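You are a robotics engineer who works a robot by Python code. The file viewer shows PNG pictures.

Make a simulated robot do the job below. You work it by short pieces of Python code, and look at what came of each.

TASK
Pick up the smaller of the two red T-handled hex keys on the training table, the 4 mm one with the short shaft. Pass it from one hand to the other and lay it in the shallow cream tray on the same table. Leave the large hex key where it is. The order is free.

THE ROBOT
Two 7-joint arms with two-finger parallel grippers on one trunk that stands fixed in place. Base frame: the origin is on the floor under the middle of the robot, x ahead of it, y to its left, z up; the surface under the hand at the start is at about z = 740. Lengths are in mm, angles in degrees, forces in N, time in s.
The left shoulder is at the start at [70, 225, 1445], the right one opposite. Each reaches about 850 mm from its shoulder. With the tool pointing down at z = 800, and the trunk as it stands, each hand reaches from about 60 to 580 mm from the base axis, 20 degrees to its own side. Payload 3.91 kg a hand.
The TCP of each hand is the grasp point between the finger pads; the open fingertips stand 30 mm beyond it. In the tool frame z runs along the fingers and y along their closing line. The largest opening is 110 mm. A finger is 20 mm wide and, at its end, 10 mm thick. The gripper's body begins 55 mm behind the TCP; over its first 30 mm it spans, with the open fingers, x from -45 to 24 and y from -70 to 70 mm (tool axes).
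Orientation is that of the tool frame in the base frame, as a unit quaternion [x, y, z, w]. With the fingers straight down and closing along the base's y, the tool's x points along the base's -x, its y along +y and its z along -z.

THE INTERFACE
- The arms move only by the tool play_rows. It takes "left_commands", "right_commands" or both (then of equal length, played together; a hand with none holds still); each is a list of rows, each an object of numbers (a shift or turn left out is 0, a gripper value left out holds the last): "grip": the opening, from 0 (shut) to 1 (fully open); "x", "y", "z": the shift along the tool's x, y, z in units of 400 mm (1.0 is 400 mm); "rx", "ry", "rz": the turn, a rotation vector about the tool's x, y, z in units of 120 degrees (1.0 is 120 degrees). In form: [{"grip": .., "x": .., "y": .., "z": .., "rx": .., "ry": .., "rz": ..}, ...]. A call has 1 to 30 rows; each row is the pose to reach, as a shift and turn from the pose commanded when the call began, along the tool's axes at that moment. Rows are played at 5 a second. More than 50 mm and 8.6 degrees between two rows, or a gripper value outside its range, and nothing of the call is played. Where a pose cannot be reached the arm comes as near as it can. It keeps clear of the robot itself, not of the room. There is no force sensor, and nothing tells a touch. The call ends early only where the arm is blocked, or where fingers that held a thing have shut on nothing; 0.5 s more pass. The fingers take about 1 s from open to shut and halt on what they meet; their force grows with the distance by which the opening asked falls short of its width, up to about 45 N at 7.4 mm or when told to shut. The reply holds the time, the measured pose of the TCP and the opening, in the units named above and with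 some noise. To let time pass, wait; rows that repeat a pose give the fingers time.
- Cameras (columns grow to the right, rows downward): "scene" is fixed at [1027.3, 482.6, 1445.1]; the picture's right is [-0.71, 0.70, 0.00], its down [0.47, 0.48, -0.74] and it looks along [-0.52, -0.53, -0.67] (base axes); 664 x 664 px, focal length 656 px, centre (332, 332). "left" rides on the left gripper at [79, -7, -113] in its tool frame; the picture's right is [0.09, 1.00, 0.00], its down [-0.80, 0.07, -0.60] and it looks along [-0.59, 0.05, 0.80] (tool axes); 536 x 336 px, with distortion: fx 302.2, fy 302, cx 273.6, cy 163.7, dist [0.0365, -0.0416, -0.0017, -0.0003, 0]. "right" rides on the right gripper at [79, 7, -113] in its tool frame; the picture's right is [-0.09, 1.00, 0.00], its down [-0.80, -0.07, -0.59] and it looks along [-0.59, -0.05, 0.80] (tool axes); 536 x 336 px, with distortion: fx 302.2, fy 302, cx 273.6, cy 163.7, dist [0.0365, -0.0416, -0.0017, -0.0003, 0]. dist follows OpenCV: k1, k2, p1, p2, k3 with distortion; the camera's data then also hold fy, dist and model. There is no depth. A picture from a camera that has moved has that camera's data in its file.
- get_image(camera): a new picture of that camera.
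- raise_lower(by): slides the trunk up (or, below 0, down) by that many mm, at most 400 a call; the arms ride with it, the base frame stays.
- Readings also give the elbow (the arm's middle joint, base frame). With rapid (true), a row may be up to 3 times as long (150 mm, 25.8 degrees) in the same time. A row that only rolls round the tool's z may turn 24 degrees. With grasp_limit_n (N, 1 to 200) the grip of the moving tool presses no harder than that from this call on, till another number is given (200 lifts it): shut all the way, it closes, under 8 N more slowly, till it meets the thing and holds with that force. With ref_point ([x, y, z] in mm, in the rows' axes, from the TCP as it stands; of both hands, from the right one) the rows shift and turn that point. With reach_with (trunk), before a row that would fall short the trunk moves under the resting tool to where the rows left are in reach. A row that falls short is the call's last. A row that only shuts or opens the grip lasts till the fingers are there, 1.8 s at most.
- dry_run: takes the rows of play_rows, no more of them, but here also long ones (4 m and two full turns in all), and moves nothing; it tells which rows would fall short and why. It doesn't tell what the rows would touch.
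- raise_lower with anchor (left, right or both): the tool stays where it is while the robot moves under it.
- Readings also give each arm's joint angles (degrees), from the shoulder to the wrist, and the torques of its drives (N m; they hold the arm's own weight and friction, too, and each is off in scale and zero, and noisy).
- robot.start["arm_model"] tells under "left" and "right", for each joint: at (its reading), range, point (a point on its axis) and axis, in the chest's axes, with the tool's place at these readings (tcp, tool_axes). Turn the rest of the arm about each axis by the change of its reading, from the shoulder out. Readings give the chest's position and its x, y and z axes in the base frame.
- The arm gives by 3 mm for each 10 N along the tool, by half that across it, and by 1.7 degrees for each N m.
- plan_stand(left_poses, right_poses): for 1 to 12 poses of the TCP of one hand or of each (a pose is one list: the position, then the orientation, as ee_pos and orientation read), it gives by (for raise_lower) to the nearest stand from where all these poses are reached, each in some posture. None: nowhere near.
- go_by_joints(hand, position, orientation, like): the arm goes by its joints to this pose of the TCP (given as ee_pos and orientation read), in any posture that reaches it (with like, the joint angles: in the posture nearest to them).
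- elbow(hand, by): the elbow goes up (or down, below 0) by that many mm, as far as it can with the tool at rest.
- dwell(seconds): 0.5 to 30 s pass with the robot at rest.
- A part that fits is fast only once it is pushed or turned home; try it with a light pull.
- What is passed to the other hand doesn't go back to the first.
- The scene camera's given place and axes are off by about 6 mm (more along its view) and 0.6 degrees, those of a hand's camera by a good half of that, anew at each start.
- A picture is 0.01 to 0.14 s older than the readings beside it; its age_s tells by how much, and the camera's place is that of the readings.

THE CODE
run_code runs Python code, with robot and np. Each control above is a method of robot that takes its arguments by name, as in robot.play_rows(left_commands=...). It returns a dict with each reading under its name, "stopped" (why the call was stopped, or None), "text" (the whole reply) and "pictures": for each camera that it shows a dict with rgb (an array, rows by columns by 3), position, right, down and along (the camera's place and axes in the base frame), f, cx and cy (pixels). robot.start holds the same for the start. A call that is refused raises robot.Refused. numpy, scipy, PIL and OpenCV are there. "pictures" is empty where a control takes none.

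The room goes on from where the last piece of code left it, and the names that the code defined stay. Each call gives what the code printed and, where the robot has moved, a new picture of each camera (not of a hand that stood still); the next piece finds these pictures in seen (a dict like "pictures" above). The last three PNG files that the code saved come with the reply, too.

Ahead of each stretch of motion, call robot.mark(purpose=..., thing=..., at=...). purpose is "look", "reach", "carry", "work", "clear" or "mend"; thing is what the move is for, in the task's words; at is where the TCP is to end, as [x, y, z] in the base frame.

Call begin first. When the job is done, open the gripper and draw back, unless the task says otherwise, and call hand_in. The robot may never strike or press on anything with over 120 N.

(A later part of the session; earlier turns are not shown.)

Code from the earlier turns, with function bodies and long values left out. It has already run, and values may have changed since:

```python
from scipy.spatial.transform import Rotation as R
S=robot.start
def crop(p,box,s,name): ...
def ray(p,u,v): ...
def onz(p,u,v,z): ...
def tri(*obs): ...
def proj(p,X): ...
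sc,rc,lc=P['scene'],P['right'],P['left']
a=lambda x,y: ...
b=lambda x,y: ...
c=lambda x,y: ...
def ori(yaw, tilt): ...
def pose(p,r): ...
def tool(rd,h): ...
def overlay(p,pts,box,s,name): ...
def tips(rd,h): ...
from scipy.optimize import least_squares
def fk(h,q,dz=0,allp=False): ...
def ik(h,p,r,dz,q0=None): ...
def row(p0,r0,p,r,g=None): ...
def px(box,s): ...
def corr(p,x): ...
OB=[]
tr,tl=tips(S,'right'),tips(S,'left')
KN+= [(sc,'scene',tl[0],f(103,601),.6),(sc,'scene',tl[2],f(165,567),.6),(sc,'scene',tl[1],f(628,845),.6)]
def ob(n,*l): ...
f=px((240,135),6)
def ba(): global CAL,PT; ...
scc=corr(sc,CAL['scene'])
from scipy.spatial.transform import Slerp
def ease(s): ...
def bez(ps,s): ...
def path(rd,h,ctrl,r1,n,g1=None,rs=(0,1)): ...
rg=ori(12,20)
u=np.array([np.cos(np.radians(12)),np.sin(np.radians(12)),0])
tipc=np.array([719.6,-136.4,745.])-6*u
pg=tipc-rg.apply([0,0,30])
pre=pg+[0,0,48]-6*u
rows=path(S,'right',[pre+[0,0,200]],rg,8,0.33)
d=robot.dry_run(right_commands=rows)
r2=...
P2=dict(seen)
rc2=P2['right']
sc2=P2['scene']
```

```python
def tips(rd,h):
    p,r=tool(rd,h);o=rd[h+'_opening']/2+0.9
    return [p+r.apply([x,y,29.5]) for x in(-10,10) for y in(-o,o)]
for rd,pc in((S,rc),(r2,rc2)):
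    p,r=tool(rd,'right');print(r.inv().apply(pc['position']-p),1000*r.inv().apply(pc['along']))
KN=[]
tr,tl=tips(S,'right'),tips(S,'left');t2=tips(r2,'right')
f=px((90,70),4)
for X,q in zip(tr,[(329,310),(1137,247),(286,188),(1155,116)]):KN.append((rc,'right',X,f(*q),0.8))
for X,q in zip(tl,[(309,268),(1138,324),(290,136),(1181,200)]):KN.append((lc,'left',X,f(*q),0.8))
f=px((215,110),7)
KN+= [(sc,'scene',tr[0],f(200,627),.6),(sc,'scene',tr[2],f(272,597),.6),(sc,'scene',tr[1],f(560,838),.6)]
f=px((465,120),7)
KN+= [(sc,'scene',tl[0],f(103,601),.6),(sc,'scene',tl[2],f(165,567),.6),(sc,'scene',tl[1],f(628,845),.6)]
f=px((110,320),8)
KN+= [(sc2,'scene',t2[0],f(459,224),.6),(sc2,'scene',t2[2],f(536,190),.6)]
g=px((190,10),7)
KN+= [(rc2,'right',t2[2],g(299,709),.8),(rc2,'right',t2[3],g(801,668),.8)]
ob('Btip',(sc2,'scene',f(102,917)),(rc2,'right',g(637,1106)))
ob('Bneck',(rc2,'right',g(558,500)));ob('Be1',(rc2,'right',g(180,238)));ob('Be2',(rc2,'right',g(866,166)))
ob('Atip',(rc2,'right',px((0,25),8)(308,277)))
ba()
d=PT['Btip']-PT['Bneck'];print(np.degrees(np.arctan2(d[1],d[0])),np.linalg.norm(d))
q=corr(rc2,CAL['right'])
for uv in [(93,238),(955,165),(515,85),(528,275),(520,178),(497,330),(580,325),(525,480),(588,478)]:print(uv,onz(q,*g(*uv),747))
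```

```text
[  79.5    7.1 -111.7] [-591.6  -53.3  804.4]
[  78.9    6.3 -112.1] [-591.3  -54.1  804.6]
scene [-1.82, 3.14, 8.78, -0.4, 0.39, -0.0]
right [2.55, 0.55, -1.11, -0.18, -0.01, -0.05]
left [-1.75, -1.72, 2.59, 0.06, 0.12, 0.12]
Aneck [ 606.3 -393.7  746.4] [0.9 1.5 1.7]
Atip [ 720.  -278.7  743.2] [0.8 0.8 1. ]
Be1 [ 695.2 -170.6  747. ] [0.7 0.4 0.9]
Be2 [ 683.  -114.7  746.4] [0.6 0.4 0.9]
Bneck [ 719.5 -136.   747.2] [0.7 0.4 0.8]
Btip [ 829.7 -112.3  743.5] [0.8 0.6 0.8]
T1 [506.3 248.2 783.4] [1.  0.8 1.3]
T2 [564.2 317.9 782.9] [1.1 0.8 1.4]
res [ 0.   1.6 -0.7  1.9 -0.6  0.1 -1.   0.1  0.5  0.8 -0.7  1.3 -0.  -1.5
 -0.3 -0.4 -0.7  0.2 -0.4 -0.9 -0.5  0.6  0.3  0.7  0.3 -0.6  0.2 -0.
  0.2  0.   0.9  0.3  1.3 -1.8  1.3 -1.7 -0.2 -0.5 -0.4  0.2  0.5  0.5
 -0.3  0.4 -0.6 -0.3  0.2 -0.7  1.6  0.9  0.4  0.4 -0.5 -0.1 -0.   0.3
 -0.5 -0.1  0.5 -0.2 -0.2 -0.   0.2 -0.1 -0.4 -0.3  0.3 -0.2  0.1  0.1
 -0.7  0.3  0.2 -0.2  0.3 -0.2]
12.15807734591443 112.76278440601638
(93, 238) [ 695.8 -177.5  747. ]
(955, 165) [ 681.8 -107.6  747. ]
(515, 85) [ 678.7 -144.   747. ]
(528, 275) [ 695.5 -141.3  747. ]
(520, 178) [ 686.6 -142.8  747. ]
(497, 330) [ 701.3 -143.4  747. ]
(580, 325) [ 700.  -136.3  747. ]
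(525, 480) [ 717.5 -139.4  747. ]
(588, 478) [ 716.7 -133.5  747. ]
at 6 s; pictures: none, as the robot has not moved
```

```python
rg=ori(12.15,20)
tipc=np.array([719.5,-136.0,745.2])-6*u
pg=tipc-rg.apply([0,0,30]);print(pg)
rows=path(r2,'right',[pg],rg,6,0.26)
rows.append(dict(rows[-1]));rows.append(dict(rows[-1],grip=0.0))
print(robot.dry_run(right_commands=rows)['text'])
robot.mark(purpose='reach',thing='small red T-handled hex key',at=pg.tolist())
rows=rows[:6]+rows[-1:]
r3=robot.play_rows(right_commands=rows);print(r3['text'])
```

```text
[ 703.6 -139.4  773.4]
every row is in reach
clock: 8.1
left_ee_pos: [346.9, 143.0, 809.1]
left_orientation: [-0.001, 1.0, 0.0, -0.001]
left_opening: 109.9
left_joint angles: [-17.5, 1.0, -11.4, 118.0, -13.5, -100.8, 24.4]
left_joint torques: [4.14, -1.82, -1.83, 7.52, -0.03, 0.04, 0.01]
left_elbow: [-2.4, 224.7, 950.6]
right_ee_pos: [705.9, -140.9, 772.2]
right_orientation: [-0.102, 0.98, 0.018, 0.17]
right_opening: 5.3
right_joint angles: [45.7, -2.6, -9.0, 32.1, -10.6, -57.3, 7.0]
right_joint torques: [20.06, -1.42, 1.06, 8.43, 0.17, 0.22, -0.02]
right_elbow: [298.4, -206.4, 1050.2]
right joints allow a turn about the tool's z of: [230.0, -220.0]
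trunk travel left (down, up): [-740.0, 200.0]
chest position: [4.0, -0.6, 1245.1]
chest axes: [[1.0, 0.0, -0.0034], [0.0, 1.0, -0.0001], [0.0034, 0.0001, 1.0]]
at 8 s; pictures: scene, right
```

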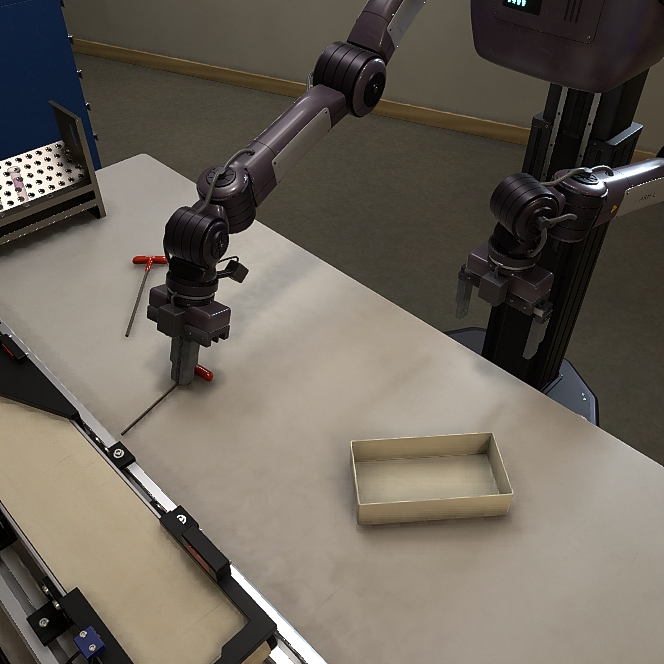

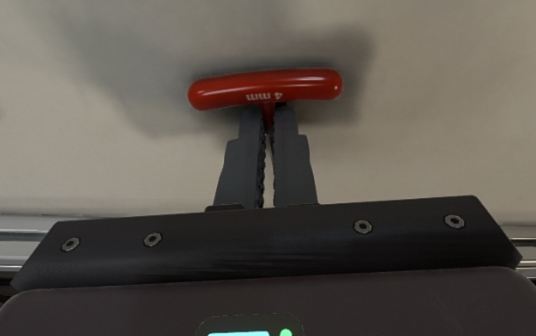

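```python
P3=dict(seen)
def hv(y): return np.array([np.cos(np.radians(y)),np.sin(np.radians(y)),0])
p3,R3=tool(r3,'right')
kn=R3.inv().apply(PT['Bneck']-p3);kt=R3.inv().apply(PT['Btip']-p3);kn[1]=kt[1]=0;print(kn,kt)
psi=90
Rr=ori(psi,21.5);pr=np.array([560,-20,875.])
N=pr+Rr.apply(kn);T=pr+Rr.apply(kt);e=(T-N)/np.linalg.norm(T-N);print(N,T)
Rl=ori(psi-180,15);G=N+54*e
pl=G+[0,0,-3.5]-Rl.apply([0,0,30]);plpre=pl-Rl.apply([0,0,35]);print(pl,plpre)
rr=path(r3,'right',[p3+[-5,0,105],pr],Rr,18,None,rs=(0.1,1))
p0=tool(r3,'left')[0]
ll=path(r3,'left',[p0+[40,0,130],plpre+[-40,50,25],plpre],Rl,18,0.28)
print(robot.dry_run(right_commands=rr+[rr[-1]],left_commands=ll+[row(*tool(r3,'left'),pl,Rl)])['text'])
```

```text
[-5.   0.  28.4] [-109.9    0.    69.8]
[560.   -4.9 850.4] [560.  107.9 850.3]
[560.   56.9 875.9] [560.   65.9 909.7]
left hand would fall short: row 2, 3, 4, 5, 6, 7, 8, 9, 10, 11, 12, 13, 14, 15, 16, 17, 18, 19 (row 2: the arm would meet the robot's body; short by 14.0 mm and 3.0 degrees; another posture of the arm reaches the last pose; with reach_with the robot looks for a place from which the rows are in reach)
at 8 s; pictures: scene
```

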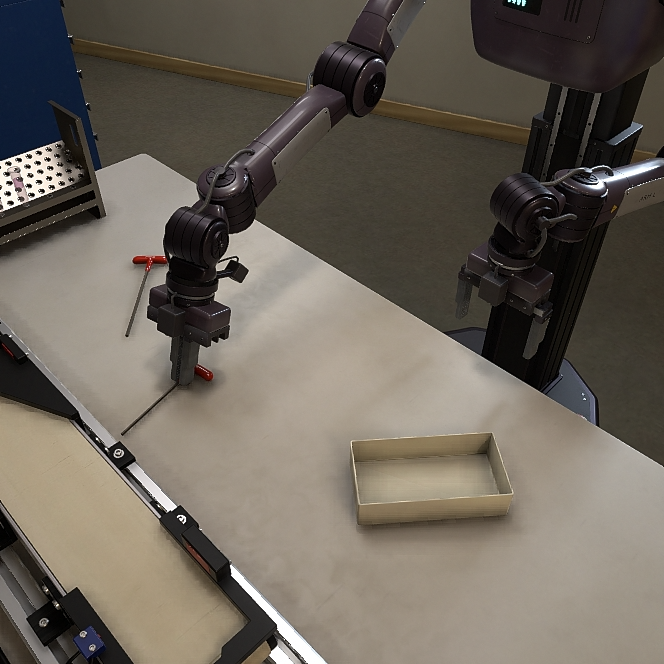

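```python
for name,ctrl,rs in [('late rot',[p0+[40,0,130],plpre+[-40,50,25],plpre],(0.3,1)),
                ('fwd',[p0+[90,0,70],plpre+[-40,50,20],plpre],(0,1)),
                ('fwd late',[p0+[90,0,70],plpre+[-40,50,20],plpre],(0.25,1)),
                ('fwd out',[p0+[90,25,80],plpre+[-20,60,20],plpre],(0.15,1))]:
    ll=path(r3,'left',ctrl,Rl,18,0.28,rs)
    print(name,robot.dry_run(right_commands=rr+[rr[-1]],left_commands=ll+[row(*tool(r3,'left'),pl,Rl)])['text'])
```

```text
late rot left hand would fall short: row 2, 3, 4, 5, 6, 7, 8, 9, 10, 11, 12, 13, 14, 15, 16, 17, 18, 19 (row 2: the arm would meet the robot's body; short by 12.0 mm and 0.0 degrees; another posture of the arm reaches the last pose; with reach_with the robot looks for a place from which the rows are in reach)
fwd left hand would fall short: row 2, 3, 4, 5, 6, 7, 8, 9, 10, 11, 12, 13, 14, 15, 16, 17, 18, 19 (row 2: the arm would meet the robot's body; short by 11.0 mm and 3.0 degrees; another posture of the arm reaches the last pose; with reach_with the robot looks for a place from which the rows are in reach)
fwd late left hand would fall short: row 3, 4, 5, 6, 7, 8, 9, 10, 11, 12, 13, 14, 15, 16, 17, 18, 19 (row 3: the arm would meet the robot's body; short by 15.0 mm and 0.0 degrees; another posture of the arm reaches the last pose; with reach_with the robot looks for a place from which the rows are in reach)
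fwd out left hand would fall short: row 2, 3, 4, 5, 6, 7, 8, 9, 10, 11, 12, 13, 14, 15, 16, 17, 18, 19 (row 2: the arm would meet the robot's body; short by 12.0 mm and 0.0 degrees; another posture of the arm reaches the last pose; with reach_with the robot looks for a place from which the rows are in reach)
at 8 s; pictures: scene
```

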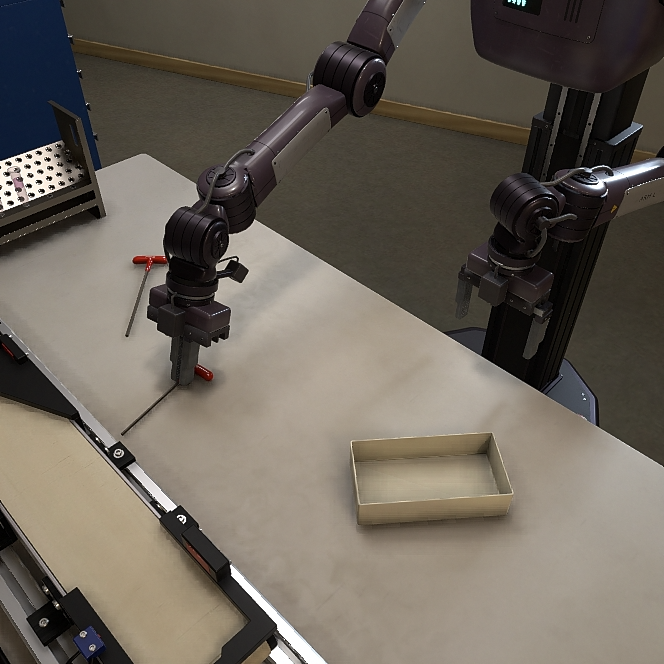

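```python
pL,RL=tool(r3,'left')
for d in [(0,0,0),(30,0,0),(100,0,0),(0,30,0),(0,-30,0),(0,0,30),(0,0,-20),(100,0,20),(100,0,50),(150,-40,60)]:
    print(d,robot.dry_run(left_commands=[row(pL,RL,pL+d,RL)])['text'])
ll=path(r3,'left',[p0+[90,0,70],plpre+[-40,50,20],plpre],Rl,18,0.28)
print('left only',robot.dry_run(left_commands=ll)['text'])
ll=path(r3,'left',[p0+[90,0,70],plpre+[-40,50,20],plpre],Rl,18,None)
print('left only, no grip',robot.dry_run(left_commands=ll)['text'])
print('right only',robot.dry_run(right_commands=rr)['text'])
```

```text
(0, 0, 0) every row is in reach
(30, 0, 0) every row is in reach
(100, 0, 0) every row is in reach
(0, 30, 0) every row is in reach
(0, -30, 0) every row is in reach
(0, 0, 30) left hand would fall short: row 1 (row 1: the arm would meet the robot's body; short by 10.0 mm and 0.0 degrees; another posture of the arm reaches the last pose; with reach_with the robot looks for a place from which the rows are in reach)
(0, 0, -20) every row is in reach
(100, 0, 20) left hand would fall short: row 1 (row 1: the arm would meet the robot's body; short by 42.0 mm and 0.0 degrees; another posture of the arm reaches the last pose; with reach_with the robot looks for a place from which the rows are in reach)
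(100, 0, 50) left hand would fall short: row 1 (row 1: the arm would meet the robot's body; short by 87.0 mm and 0.0 degrees; another posture of the arm reaches the last pose; with reach_with the robot looks for a place from which the rows are in reach)
(150, -40, 60) left hand would fall short: row 1 (row 1: the arm would meet the robot's body; short by 112.0 mm and 0.0 degrees; another posture of the arm reaches the last pose; with reach_with the robot looks for a place from which the rows are in reach)
left only left hand would fall short: row 2, 3, 4, 5, 6, 7, 8, 9, 10, 11, 12, 13, 14, 15, 16, 17, 18 (row 2: the arm would meet the robot's body; short by 11.0 mm and 3.0 degrees; another posture of the arm reaches the last pose; with reach_with the robot looks for a place from which the rows are in reach)
left only, no grip left hand would fall short: row 1, 2, 3, 4, 5, 6, 7, 8, 9, 10, 11, 12, 13, 14, 15, 16, 17, 18 (row 1: the arm would meet the robot's body; short by 9.0 mm and 2.0 degrees; another posture of the arm reaches the last pose; with reach_with the robot looks for a place from which the rows are in reach)
right only every row is in reach
at 8 s; pictures: scene
```

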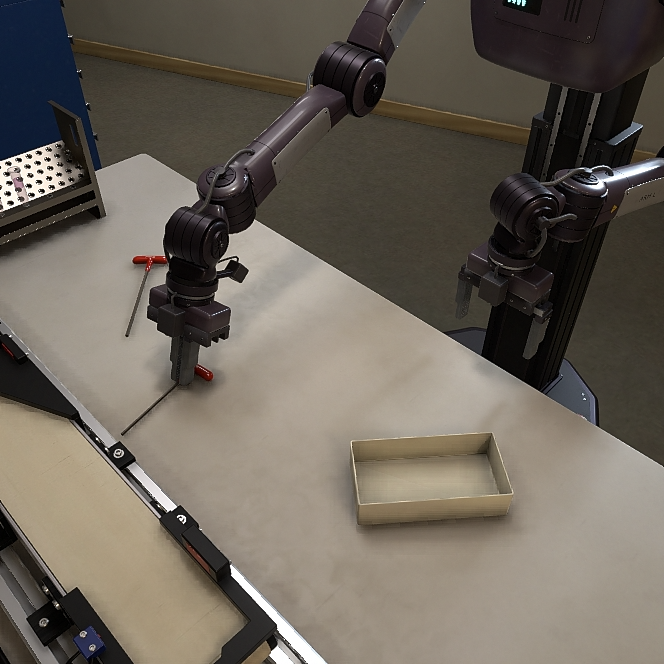

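```python
def lpath(n=18):
    rows=[]
    for i in range(1,n+1):
        s=ease(i/n)
        rows.append(row(pL,RL,bez([pL,pL+[80,0,45],plpre+[-50,45,15],plpre],s),ori((psi-180)*s,15*(1-(1-s)**3)),1-0.72*min(1,1.3*i/n)))
    return rows
ll=lpath()
print(robot.dry_run(right_commands=rr+[rr[-1]],left_commands=ll+[row(pL,RL,pl,Rl)])['text'])
```

```text
left hand would fall short: row 3, 4, 5, 6, 7, 8, 9, 10, 11, 12, 13, 14, 15, 16, 17, 18, 19 (row 3: the arm would meet the robot's body; short by 13.0 mm and 4.0 degrees; another posture of the arm reaches the last pose; with reach_with the robot looks for a place from which the rows are in reach)
at 8 s; pictures: scene
```

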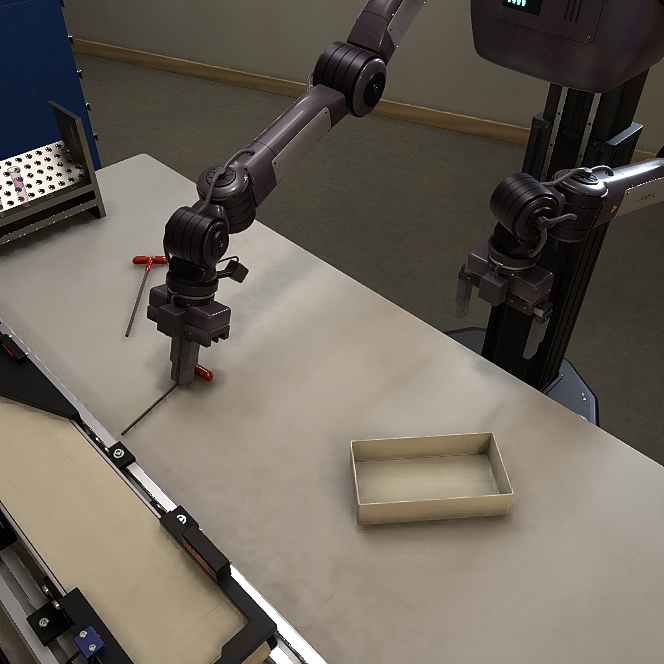

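```python
qL=r3['left_joint angles']
def t1(d,y,t,extra=0):
    r=R.from_euler('y',-extra,degrees=True)*ori(y,t);tx=robot.dry_run(left_commands=[row(pL,RL,pL+d,r)])['text']
    print(d,y,t,extra,ik('left',pL+d,r,-200,qL)[0],'OK' if 'every' in tx else tx[38:125])
t1((0,0,20),0,0);t1((58,0,12),0,0);t1((100,0,0),0,0)
t1((0,0,0),-30,0);t1((0,0,0),-90,0);t1((100,0,0),-90,0);t1((150,-30,10),-90,15);t1((150,-30,30),-90,15)
t1((100,0,50),0,20);t1((50,0,30),-20,15);t1((200,-70,70),-90,15,15);t1((200,-70,100),-90,15,20);t1((200,-70,50),-90,15,0)
```

```text
(0, 0, 20) 0 0 0 [ -16.7   -0.1  -11.   120.2  -13.4 -104.2   23.5] OK
(58, 0, 12) 0 0 0 [  -6.    -2.3   -9.1  109.3  -13.1 -104.1   21.6] OK
(100, 0, 0) 0 0 0 [   1.5   -2.9   -8.    99.7  -13.  -101.9   20.8] OK
(0, 0, 0) -30 0 0 [ -17.1   -2.6   -7.4  117.1  -24.4 -101.4    0.3]  1: the arm would meet the robot's body; short by 0.0 mm and 31.0 degrees; another post
(0, 0, 0) -90 0 0 [ -15.9   -9.5   -0.3  115.6  -44.5 -103.2  -48.5]  1: the arm would meet the robot's body; short by 0.0 mm and 85.0 degrees; another post
(100, 0, 0) -90 0 0 [   3.8  -10.1    3.3   96.7  -46.2 -104.3  -47.3]  1: the arm would meet the robot's body; short by 94.0 mm and 85.0 degrees; another pos
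(150, -30, 10) -90 15 0 [  14.   -20.    17.5   86.7  -45.2 -101.7  -57.8]  1: the arm would meet the robot's body; short by 144.0 mm and 86.0 degrees; another po
(150, -30, 30) -90 15 0 [  12.5  -20.    13.2   91.3  -31.2 -104.   -68.3]  1: the arm would meet the robot's body; short by 146.0 mm and 86.0 degrees; another po
(100, 0, 50) 0 20 0 [ -6.6   7.9 -14.8 116.6 -12.1 -89.   28.9] OK
(50, 0, 30) -20 15 0 [-16.3  -3.   -4.9 120.4 -23.2 -90.    6.6] OK
(200, -70, 70) -90 15 15 [ 17.4 -16.4   8.1  89.1 -54.7 -92.1 -42.7]  1: the arm would meet the robot's body; short by 203.0 mm and 86.0 degrees; another po
(200, -70, 100) -90 15 20 [ 15.8 -17.2   7.   95.5 -54.6 -92.1 -43.6]  1: the arm would meet the robot's body; short by 215.0 mm and 87.0 degrees; another po
(200, -70, 50) -90 15 0 [  24.5  -20.    13.8   77.3  -42.4 -103.   -52.9]  1: the arm would meet the robot's body; short by 205.0 mm and 86.0 degrees; another po
at 8 s; pictures: scene
```

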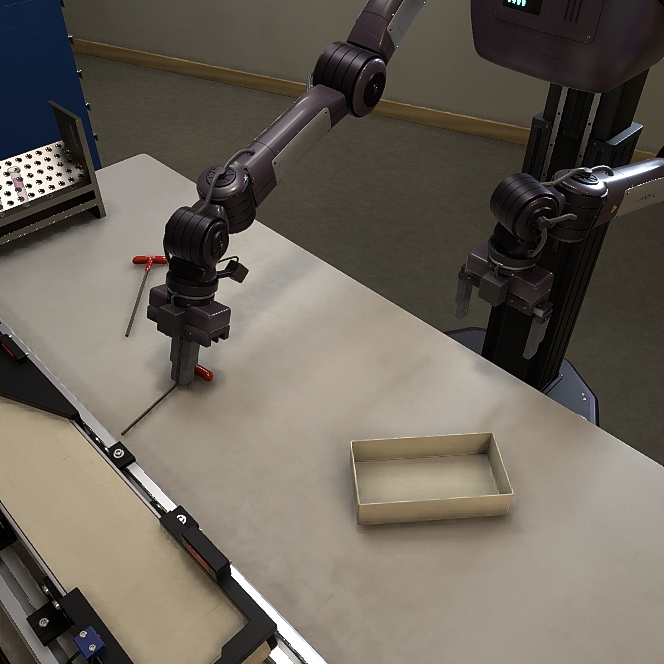

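```python
def lpath(n=18,ex=8,pw=1.5):
    rows=[]
    for i in range(1,n+1):
        s=ease(i/n)
        r=R.from_euler('y',-ex*4*s*(1-s),degrees=True)*ori((psi-180)*s**pw,15*(1-(1-s)**4))
        rows.append(row(pL,RL,bez([pL,pL+[90,0,40],plpre+[-50,45,10],plpre],s),r,1-0.72*min(1,1.3*i/n)))
    return rows
for ex,pw in[(0,1.5),(5,1.3),(8,1.5)]:
    ll=lpath(18,ex,pw)
    print(ex,pw,robot.dry_run(right_commands=rr+[rr[-1]],left_commands=ll+[row(pL,RL,pl,Rl)])['text'])
```

```text
0 1.5 left hand would fall short: row 7, 8, 9, 10, 11, 12, 13, 14, 15, 16, 17, 18, 19 (row 7: the arm would meet the robot's body; short by 20.0 mm and 5.0 degrees; another posture of the arm reaches the last pose; with reach_with the robot looks for a place from which the rows are in reach)
5 1.3 every row is in reach
8 1.5 every row is in reach
at 8 s; pictures: scene
```

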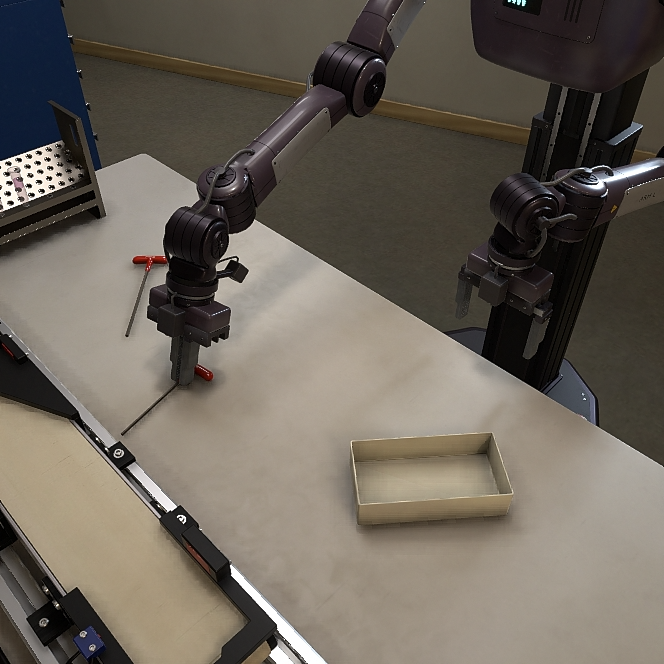

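```python
def unrow(p0,r0,w): return p0+r0.apply(400*np.array([w['x'],w['y'],w['z']])), r0*R.from_rotvec(np.radians(120*np.array([w['rx'],w['ry'],w['rz']])))
def steps(rows):
    ps=[(np.zeros(3),R.identity())]+[unrow(np.zeros(3),R.identity(),w) for w in rows]
    return max(np.linalg.norm(x[0]-y[0]) for x,y in zip(ps,ps[1:])),max(np.degrees((x[1].inv()*y[1]).magnitude()) for x,y in zip(ps,ps[1:]))
from scipy.spatial.distance import cdist
def box(xs,ys,zs,n=6): return np.array([[x,y,z] for x in np.linspace(*xs,n) for y in np.linspace(*ys,n) for z in np.linspace(*zs,n)])
def hand(o): return np.vstack([box((-10,10),(o/2,o/2+14),(-55,30)),box((-10,10),(-o/2-14,-o/2),(-55,30)),box((-45,24),(-70,70),(-110,-55),8)])
n=20
rr=path(r3,'right',[p3+[-5,0,105],pr],Rr,n,None,rs=(0.1,1));ll=lpath(n,9,1.3)
print(steps(rr),steps(ll))
ds=[]
for w,v in zip(rr,ll):
    p,r=unrow(p3,R3,w);q,s=unrow(pL,RL,v);H=q+s.apply(hand(v['grip']*110))
    ds.append((cdist(p+r.apply(np.linspace(kn,kt,20)),H).min(),cdist(p+r.apply(hand(5)),H).min()))
ds=np.array(ds);print(ds.T)
tx=robot.dry_run(right_commands=rr,left_commands=ll)['text'];print(tx)
if 'every' in tx and ds.min()>20:
    robot.mark(purpose='carry',thing='small red T-handled hex key, to the other hand',at=pr.tolist())
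    r4=robot.play_rows(right_commands=rr,left_commands=ll);print(r4['text'])
```

```text
(np.float64(16.65980509033987), np.float64(5.733608082193378)) (np.float64(17.87638199958842), np.float64(6.5650325185276985))
[[403.9 399.4 393.2 385.2 375.5 361.6 344.2 324.7 303.4 280.5 252.3 209.4
  166.8 126.9  91.6  62.3  41.2  29.9  28.7  31.8]
 [285.  280.5 274.4 266.9 258.1 248.3 237.6 226.2 214.4 201.8 183.3 156.9
  131.1 107.7  88.1  71.7  60.6  52.   47.5  44.2]]
right hand would fall short: row 17, 18, 19, 20 (row 17: the arm would meet the robot's body; short by 5.0 mm and 1.0 degrees; another posture of the arm reaches the last pose; with reach_with the robot looks for a place from which the rows are in reach)
at 8 s; pictures: scene
```

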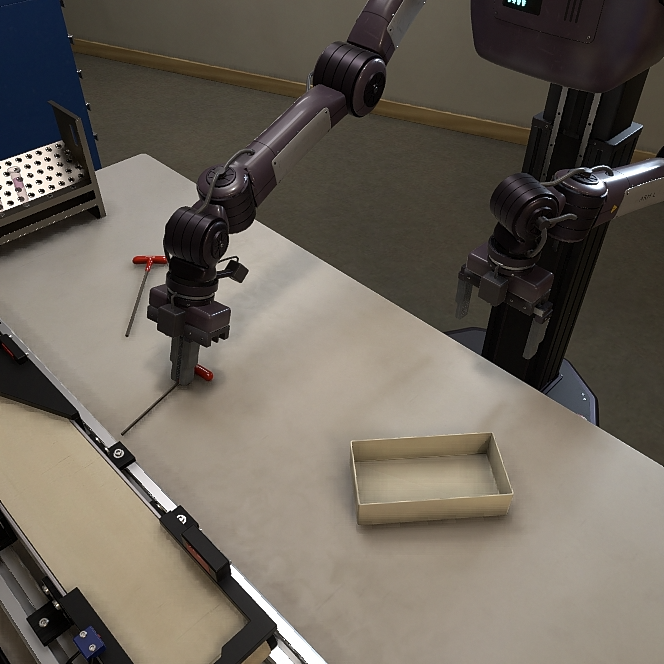

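```python
def setup(p,ps):
    global psi,Rr,pr,N,T,Rl,pl,plpre,rr,ll
    psi=ps;Rr=ori(psi,21.5);pr=np.array(p,float)
    N=pr+Rr.apply(kn);T=pr+Rr.apply(kt);e=(T-N)/np.linalg.norm(T-N)
    Rl=ori(psi-180,15);pl=N+54*e+[0,0,-3.5]-Rl.apply([0,0,30]);plpre=pl-Rl.apply([0,0,35])
    rr=path(r3,'right',[p3+[-5,0,pr[2]-p3[2]+5],pr],Rr,18,None,rs=(0.1,1));ll=lpath(18,9,1.3)
for p,ps in [([560,-20,860],90),([560,-20,845],90),([560,-30,845],90),([560,-45,845],90),([545,-30,845],90),([575,-30,845],90),([560,-30,830],90),([560,-30,845],80),([560,-30,845],100)]:
    setup(p,ps)
    print(p,ps,robot.dry_run(right_commands=rr+[rr[-1],row(p3,R3,pr+[0,-10,35],Rr),row(p3,R3,pr+[0,-110,60],Rr)],left_commands=ll+[row(pL,RL,pl,Rl)]*3)['text'])
```

```text
[560, -20, 860] 90 left hand would fall short: row 19 (row 19: the arm would meet the robot's body; short by 12.0 mm and 0.0 degrees; another posture of the arm reaches the last pose; with reach_with the robot looks for a place from which the rows are in reach)
[560, -20, 845] 90 left hand would fall short: row 19, 20, 21 (row 19: the arm would meet the robot's body; short by 23.0 mm and 0.0 degrees; another posture of the arm reaches the last pose; with reach_with the robot looks for a place from which the rows are in reach)
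[560, -30, 845] 90 left hand would fall short: row 19, 20, 21 (row 19: the arm would meet the robot's body; short by 35.0 mm and 0.0 degrees; another posture of the arm reaches the last pose; with reach_with the robot looks for a place from which the rows are in reach)
[560, -45, 845] 90 left hand would fall short: row 19, 20, 21 (row 19: the arm would meet the robot's body; short by 35.0 mm and 0.0 degrees; another posture of the arm reaches the last pose; with reach_with the robot looks for a place from which the rows are in reach)
[545, -30, 845] 90 left hand would fall short: row 19, 20, 21 (row 19: the arm would meet the robot's body; short by 23.0 mm and 0.0 degrees; another posture of the arm reaches the last pose; with reach_with the robot looks for a place from which the rows are in reach)
[575, -30, 845] 90 left hand would fall short: row 19, 20, 21 (row 19: the arm would meet the robot's body; short by 35.0 mm and 0.0 degrees; another posture of the arm reaches the last pose; with reach_with the robot looks for a place from which the rows are in reach)
[560, -30, 830] 90 left hand would fall short: row 19, 20, 21 (row 19: the arm would meet the robot's body; short by 35.0 mm and 0.0 degrees; another posture of the arm reaches the last pose; with reach_with the robot looks for a place from which the rows are in reach)
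[560, -30, 845] 80 left hand would fall short: row 19, 20, 21 (row 19: the arm would meet the robot's body; short by 35.0 mm and 0.0 degrees; another posture of the arm reaches the last pose; with reach_with the robot looks for a place from which the rows are in reach)
[560, -30, 845] 100 left hand would fall short: row 19, 20, 21 (row 19: the arm would meet the robot's body; short by 34.0 mm and 0.0 degrees; another posture of the arm reaches the last pose; with reach_with the robot looks for a place from which the rows are in reach)
at 8 s; pictures: scene
```

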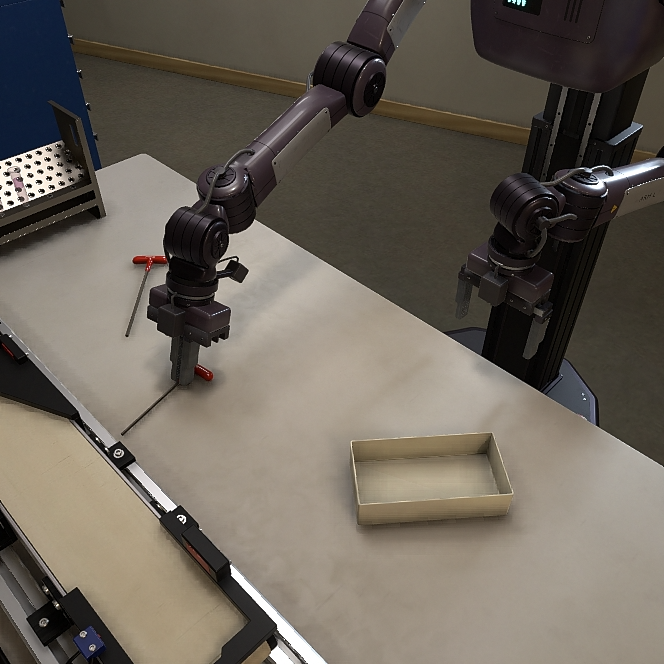

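```python
def lpath(n=18,ex=8,pw=1.5):
    rows=[]
    for i in range(1,n+1):
        s=ease(i/n)
        r=R.from_euler('y',-ex*4*s*(1-s),degrees=True)*ori((psi-180)*s**pw,15*(1-(1-s)**4)+(TL-15)*s)
        rows.append(row(pL,RL,bez([pL,pL+[90,0,40],plpre+[-50,45,10],plpre],s),r,1-0.72*min(1,1.3*i/n)))
    return rows
def setup(p,ps,sep=54,tl=15):
    global psi,Rr,pr,N,T,Rl,pl,plpre,rr,ll,TL
    psi=ps;TL=tl;Rr=ori(psi,21.5);pr=np.array(p,float)
    N=pr+Rr.apply(kn);T=pr+Rr.apply(kt);e=(T-N)/np.linalg.norm(T-N)
    Rl=ori(psi-180,tl);pl=N+sep*e+[0,0,-3.5]-Rl.apply([0,0,30]);plpre=pl-Rl.apply([0,0,35])
    rr=path(r3,'right',[p3+[-5,0,pr[2]-p3[2]+5],pr],Rr,18,None,rs=(0.1,1));ll=lpath(18,9,1.3)
setup([560,-30,845],90);print('left only',robot.dry_run(left_commands=ll+[row(pL,RL,pl,Rl)])['text'])
for p,ps,sep,tl in [([560,-25,850],90,54,18),([560,-25,850],90,54,21),([560,-25,850],90,62,15),([560,-25,850],90,70,15),([560,-25,850],90,62,18),([560,-25,850],90,46,21)]:
    setup(p,ps,sep,tl)
    print(p,ps,sep,tl,robot.dry_run(right_commands=rr+[rr[-1],row(p3,R3,pr+[0,-10,35],Rr),row(p3,R3,pr+[0,-110,60],Rr)],left_commands=ll+[row(pL,RL,pl,Rl)]*3)['text'][:130])
```

```text
left only left hand would fall short: row 19 (row 19: the arm would meet the robot's body; short by 35.0 mm and 0.0 degrees; another posture of the arm reaches the last pose; with reach_with the robot looks for a place from which the rows are in reach)
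[560, -25, 850] 90 54 18 left hand would fall short: row 19, 20, 21 (row 19: the arm would meet the robot's body; short by 35.0 mm and 0.0 degrees; another
[560, -25, 850] 90 54 21 left hand would fall short: row 10, 11, 12, 13, 14, 15, 16, 17, 18, 19, 20, 21 (row 10: the arm would meet the robot's body; short
[560, -25, 850] 90 62 15 left hand would fall short: row 19, 20, 21 (row 19: the arm would meet the robot's body; short by 23.0 mm and 0.0 degrees; another
[560, -25, 850] 90 70 15 left hand would fall short: row 19, 20, 21 (row 19: the arm would meet the robot's body; short by 12.0 mm and 0.0 degrees; another
[560, -25, 850] 90 62 18 left hand would fall short: row 19, 20, 21 (row 19: the arm would meet the robot's body; short by 34.0 mm and 0.0 degrees; another
[560, -25, 850] 90 46 21 left hand would fall short: row 10, 11, 12, 13, 14, 15, 16, 17, 18, 19, 20, 21 (row 10: the arm would meet the robot's body; short
at 8 s; pictures: scene
```

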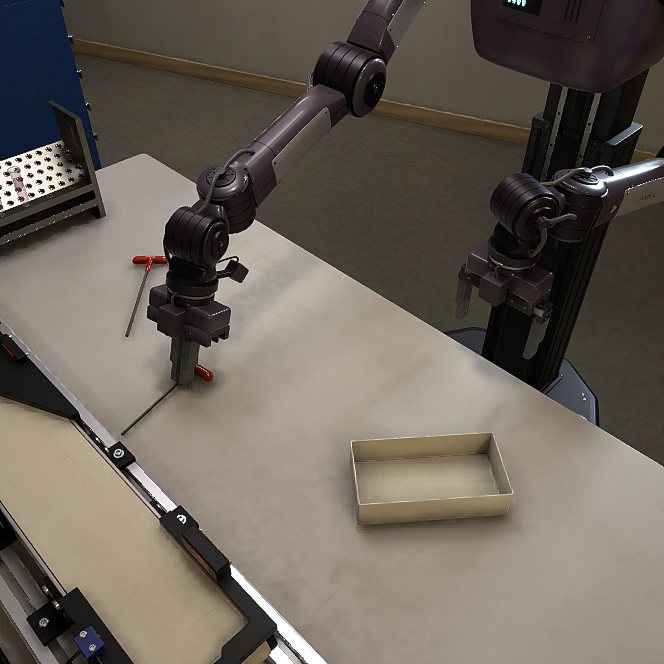

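```python
def setup(p,ps,fw,sep=54,tl=15,n=18):
    global psi,Rr,pr,N,T,Rl,pl,plpre,rr,ll,F
    psi=ps;F=R.from_rotvec(-np.radians(fw)*hv(psi));Rr=F*ori(psi,21.5);pr=np.array(p,float)
    N=pr+Rr.apply(kn);T=pr+Rr.apply(kt);e=(T-N)/np.linalg.norm(T-N)
    Rl=F*ori(psi-180,tl);pl=N+sep*e+F.apply([0,0,-3.5])-Rl.apply([0,0,30]);plpre=pl-Rl.apply([0,0,35])
    rr=path(r3,'right',[p3+[-5,0,pr[2]-p3[2]],pr],Rr,n,None,rs=(0.1,1));ll=[]
    for i in range(1,n+1):
        s=ease(i/n)
        r=R.from_rotvec(-np.radians(fw)*(1-(1-s)**3)*hv(psi))*ori((psi-180)*s**1.2,tl*s)
        ll.append(row(pL,RL,bez([pL,pL+[90,0,40],plpre+[-55,40,10],plpre],s),r,1-0.72*min(1,1.3*i/n)))
for p,ps,fw in [([590,-20,860],90,20),([590,-20,860],90,25),([590,-20,860],90,30),([590,-40,860],90,25),([590,0,860],90,25),([610,-20,860],90,25),([570,-20,860],90,25),([590,-20,885],90,25),([590,-20,840],90,25)]:
    setup(p,ps,fw)
    print(p,ps,fw,robot.dry_run(right_commands=rr+[rr[-1],row(p3,R3,pr+Rr.apply([0,0,-35]),Rr)]+[row(p3,R3,pr+[-30,-110,60],Rr)]*3,left_commands=ll+[row(pL,RL,pl,Rl)]*3+[row(pL,RL,[590,236,z],ori(-40,15)) for z in (840,775)])['text'][:130])
```

```text
[590, -20, 860] 90 20 every row is in reach
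[590, -20, 860] 90 25 every row is in reach
[590, -20, 860] 90 30 every row is in reach
[590, -40, 860] 90 25 every row is in reach
[590, 0, 860] 90 25 every row is in reach
[610, -20, 860] 90 25 every row is in reach
[570, -20, 860] 90 25 every row is in reach
[590, -20, 885] 90 25 every row is in reach
[590, -20, 840] 90 25 every row is in reach
at 8 s; pictures: scene
```

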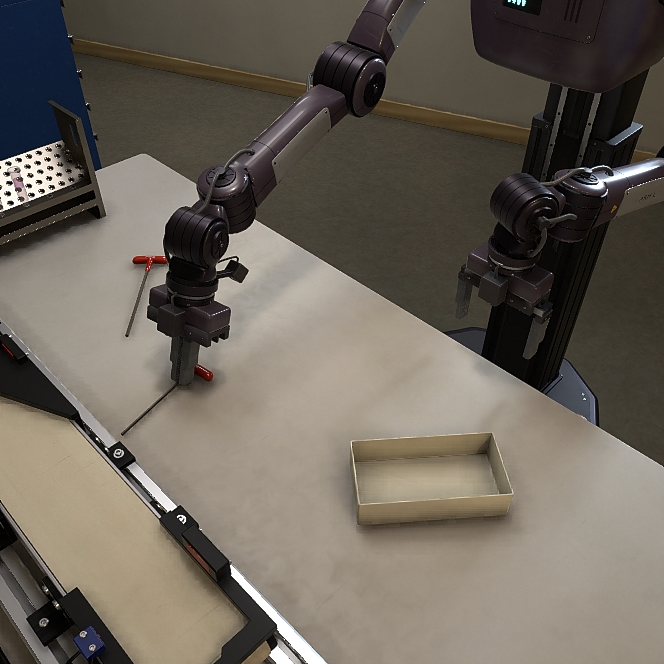

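```python
setup([590,-20,865],90,25)
print(steps(rr),steps(ll),Rr.apply([0,0,1]),Rl.apply([0,0,1]))
ds=[]
for w,v in zip(rr,ll):
    p,r=unrow(p3,R3,w);q,s=unrow(pL,RL,v);H=q+s.apply(hand(v['grip']*110));K=p+r.apply(np.linspace(kn,kt,20))
    ds.append((cdist(K,H).min(),cdist(p+r.apply(hand(5)),H).min(),H[:,2].min()-741,K[:,2].min()-741))
ds=np.array(ds);print(ds.T)
tx=robot.dry_run(right_commands=rr,left_commands=ll)['text'];print(tx)
if 'every' in tx and ds[:,:3].min()>20:
    robot.mark(purpose='carry',thing='small red T-handled hex key, to the other hand',at=pr.tolist())
    r4=robot.play_rows(right_commands=rr,left_commands=ll);print(r4['text'])
```

```text
(np.float64(16.43167394989495), np.float64(6.672462075361022)) (np.float64(20.34344825074029), np.float64(7.313858528031281)) [ 0.4  0.4 -0.8] [ 0.4 -0.3 -0.9]
[[403.7 398.8 392.  383.2 371.5 353.5 332.9 309.7 284.3 252.  205.6 160.6
  119.8  85.9  59.6  41.9  33.6  31.8]
 [284.7 279.3 270.8 260.3 247.9 234.2 219.5 204.6 188.7 163.8 137.1 113.
   92.   75.4  62.7  53.8  48.3  44.2]
 [ 40.8  44.6  49.4  55.1  61.4  68.3  75.4  82.7  89.8  96.5 102.5 107.7
  111.8 114.6 115.5 115.5 115.  114.4]
 [  7.1  13.7  22.7  32.9  43.1  52.5  61.5  69.9  77.5  84.1  89.6  93.9
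   97.1  99.3 100.7 101.4 101.7 101.6]]
every row is in reach
clock: 12.9
left_ee_pos: [574.9, 64.0, 898.8]
left_orientation: [0.703, 0.665, 0.06, 0.243]
left_opening: 30.5
left_joint angles: [19.9, -4.8, -3.4, 90.1, -60.3, -78.5, -27.1]
left_joint torques: [12.43, -3.04, -1.4, 7.59, 0.25, 0.36, 0.03]
left_elbow: [188.0, 202.7, 972.2]
right_ee_pos: [587.8, -19.6, 865.2]
right_orientation: [0.707, -0.649, 0.022, -0.281]
right_opening: 0.0
right_joint angles: [24.9, 3.9, -17.6, 80.7, -55.5, -60.3, -19.1]
right_joint torques: [15.44, -2.25, 2.5, 8.22, 0.53, 0.44, 0.0]
right_elbow: [213.1, -239.8, 981.6]
left joints allow a turn about the tool's z of: [250.0, -30.0]
right joints allow a turn about the tool's z of: [50.0, -240.0]
trunk travel left (down, up): [-740.0, 200.0]
chest position: [5.2, -0.6, 1244.9]
chest axes: [[1.0, 0.0, -0.0041], [0.0, 1.0, 0.0], [0.0041, 0.0, 1.0]]
at 13 s; pictures: scene, right, left
```

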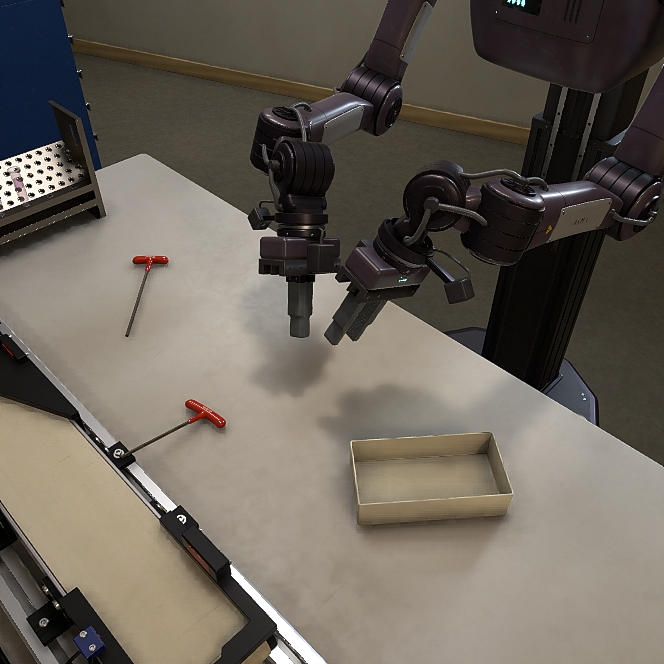

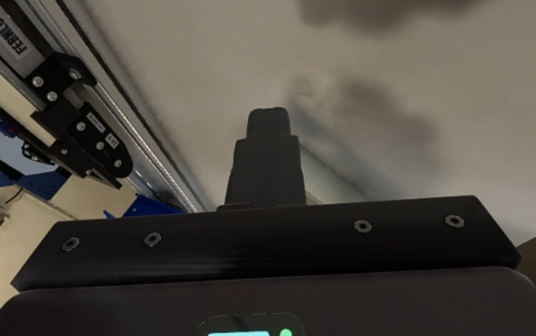

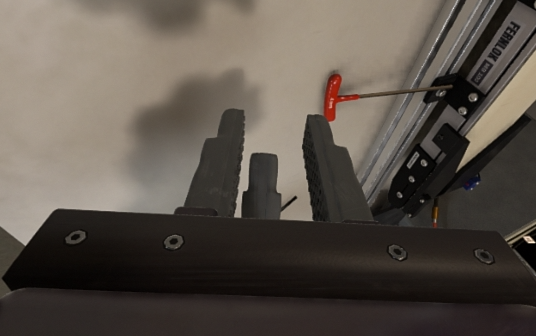

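```python
P4=dict(seen);sc4,lc4,rc4=P4['scene'],P4['left'],P4['right']
overlay(sc4,[],(100,385,240,480),8,'a.png')
overlay(lc4,[],(310,55,490,135),7,'b.png')
overlay(corr(P3['right'],CAL['right']),tips(r3,'right')+[PT['Bneck'],PT['Be1'],PT['Be2']],(180,55,350,215),7,'c.png')
```

```text
at 13 s; pictures: a.png, b.png, c.png
```

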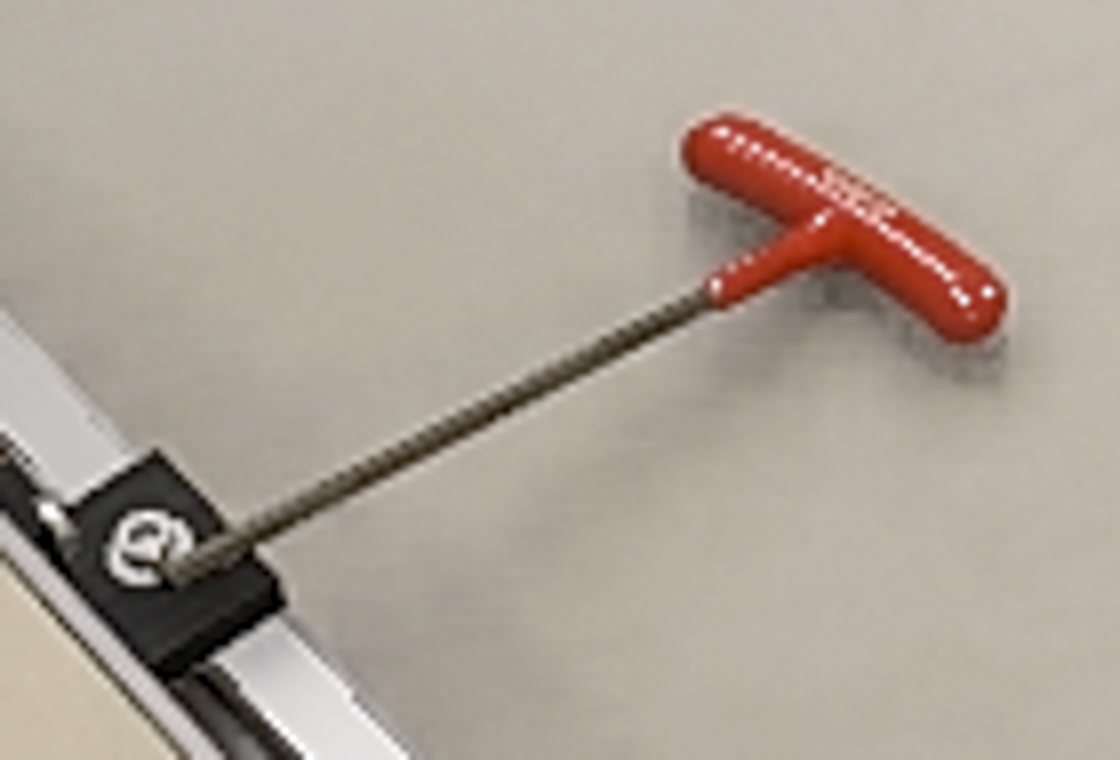

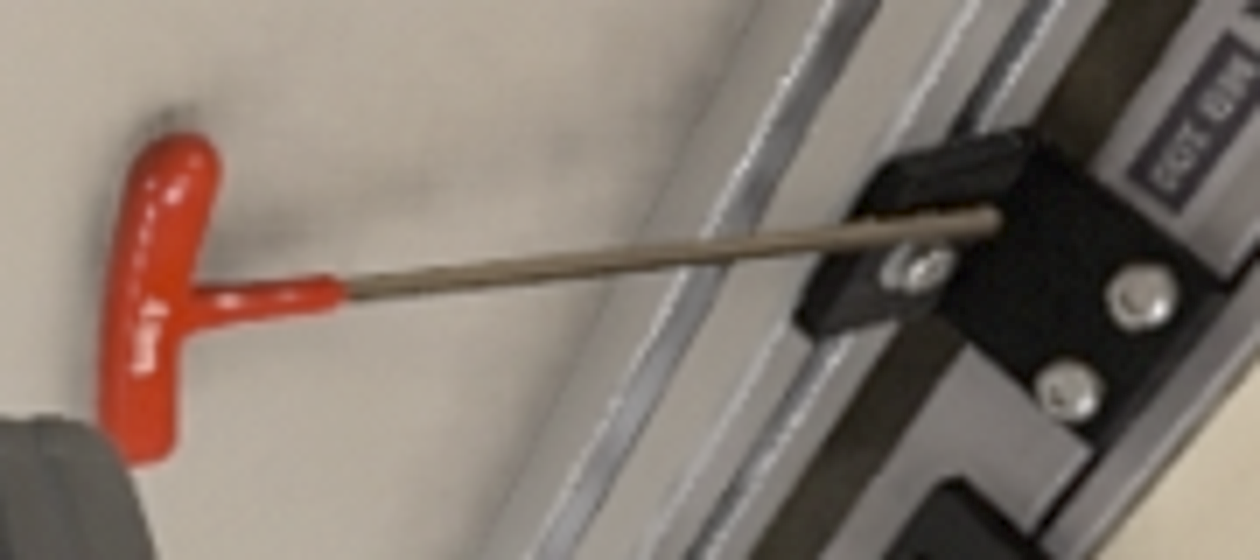

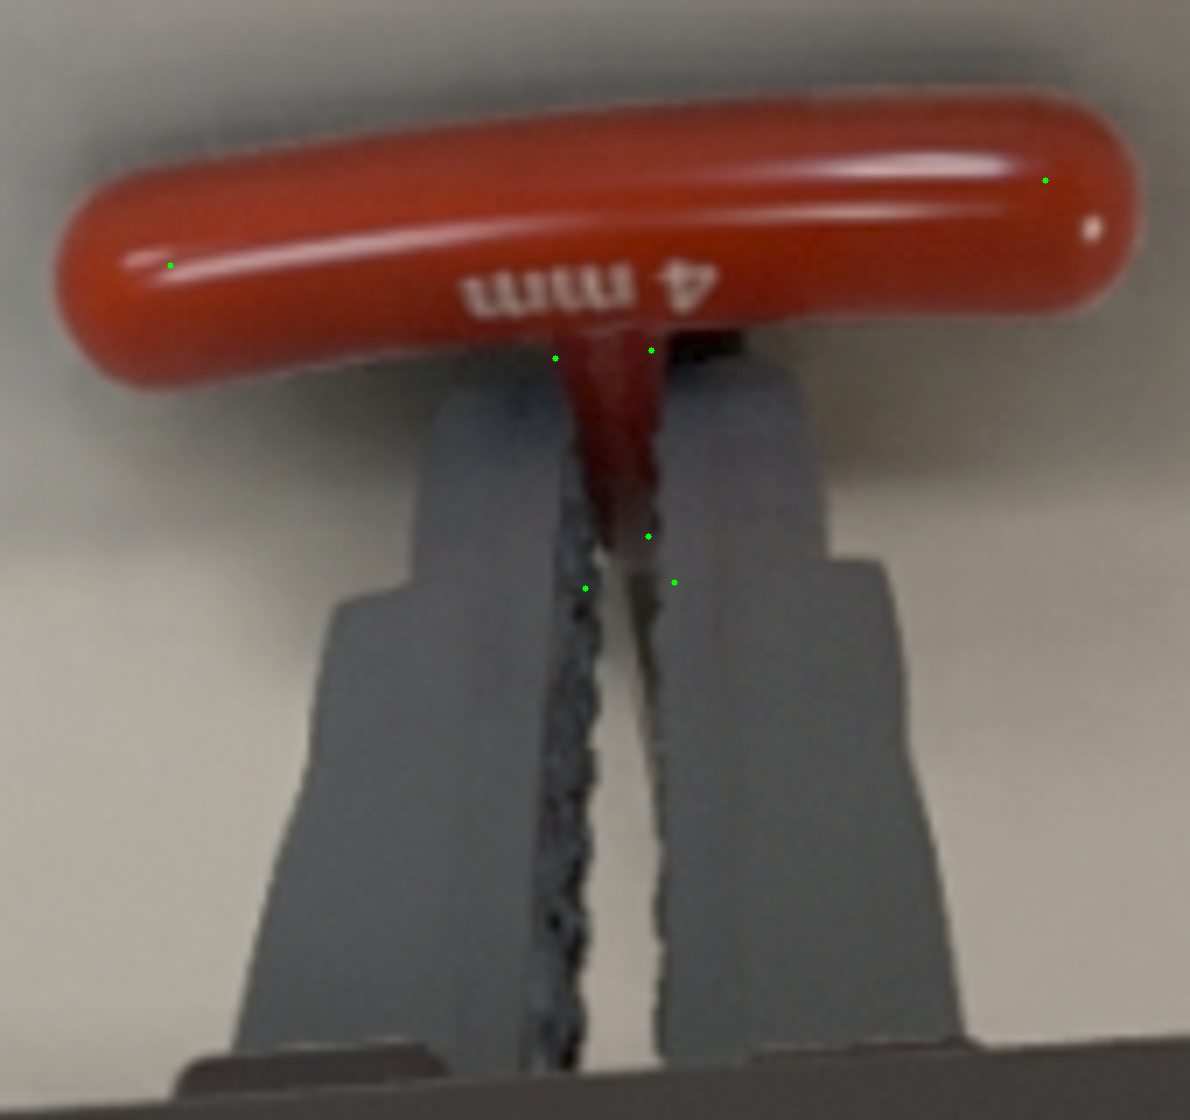

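```python
f=px((100,385),8);g=px((310,55),7)
ob('Ctip',(sc4,'scene',f(168,573)),(lc4,'left',g(1000,219)))
ob('Cneck',(sc4,'scene',f(714,292)),(lc4,'left',g(343,290)))
ob('Ce2',(sc4,'scene',f(964,300)),(lc4,'left',g(180,172)))
ob('screw',(sc4,'scene',f(150,543)),(lc4,'left',g(922,268)))
ba()
scc=corr(sc4,CAL['scene']);lcc=corr(lc4,CAL['left'])
e1=onz(scc,*f(724,153),PT['Ce2'][2]);print('e1',e1,np.linalg.norm(e1-PT['Ce2']))
d=PT['Ctip']-PT['Cneck'];print(np.linalg.norm(d),np.degrees(np.arctan2(d[1],d[0])),np.degrees(np.arcsin(d[2]/np.linalg.norm(d))))
print('bracket',tri((scc,*f(157,450)),(lcc,*g(812,338))),tri((scc,*f(283,585)),(lcc,*g(890,175))))
for uv in[(480,545),(600,290),(750,10)]:print('rail foot',onz(lcc,*g(*uv),740))
overlay(scc,tips(r4,'left')+tips(r4,'right'),(270,260,400,360),8,'a.png')
overlay(lcc,tips(r4,'left')+tips(r4,'right'),(180,90,380,230),6,'b.png')
overlay(sc4,[],(0,300,300,664),3,'c.png')
```

```text
scene [-1.42, 4.03, 8.58, -0.35, 0.37, -0.04]
right [2.55, 0.56, -1.1, -0.17, -0.0, -0.04]
left [-1.98, -2.37, 2.56, -0.2, 0.19, 0.19]
Aneck [ 606.4 -393.9  746.2] [0.9 1.5 1.7]
Atip [ 720.1 -278.8  743. ] [0.8 0.8 1. ]
Be1 [ 695.3 -170.6  746.8] [0.7 0.4 0.9]
Be2 [ 683.1 -114.6  746.2] [0.6 0.4 0.9]
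Bneck [ 719.6 -135.9  747. ] [0.7 0.4 0.8]
Btip [ 829.8 -112.1  743.3] [0.8 0.6 0.8]
Ce2 [725.2 -33.4 746.1] [0.7 1.  1.1]
Cneck [758.4 -56.8 756.6] [0.8 1.1 1.1]
Ctip [863.4 -40.7 792.7] [0.8 1.  1. ]
T1 [507.1 248.7 784.4] [0.9 0.7 1.1]
T2 [565.1 318.4 784.2] [1.  0.8 1.2]
screw [860.5 -53.9 786.5] [0.8 1.  1.1]
res [-0.   1.6 -0.7  1.9 -0.6  0.1 -1.   0.1  0.4  0.7 -0.8  0.9 -0.2 -1.5
 -0.3 -0.7 -0.5  0.1 -0.2 -1.  -0.4  0.4  0.2  0.6  0.2 -0.6  0.1 -0.1
  0.2 -0.3  0.9 -0.   1.3 -1.8  1.2 -1.7 -0.3 -0.6 -0.5  0.2  0.6  0.6
 -0.4  0.4 -0.7 -0.3  0.2 -0.7  1.6  0.8  0.3  0.4 -0.5 -0.1  0.   0.3
 -0.6 -0.2  0.7 -0.2 -0.3 -0.   0.4 -0.1 -0.6 -0.4  0.4 -0.3  0.1  0.1
 -0.7  0.3  0.2 -0.2  0.4 -0.2  0.3  0.7  0.1  0.8  0.2  0.3  0.   0.3
  0.5  0.8  0.1  0.8 -0.3 -0.6 -0.  -0.6]
e1 [734.3 -90.  746.1] 57.36400544141562
112.18439937438042 8.714009927689348 18.739507633661194
bracket (array([849.3, -71. , 782.6]), [0.4, 0.4]) (array([848.5, -37.6, 779.2]), [0.2, 0.2])
rail foot [ 847.8 -165.3  740. ]
rail foot [844.4 -91.4 740. ]
rail foot [846.3 -29.7 740. ]
at 13 s; pictures: a.png, b.png, c.png
```

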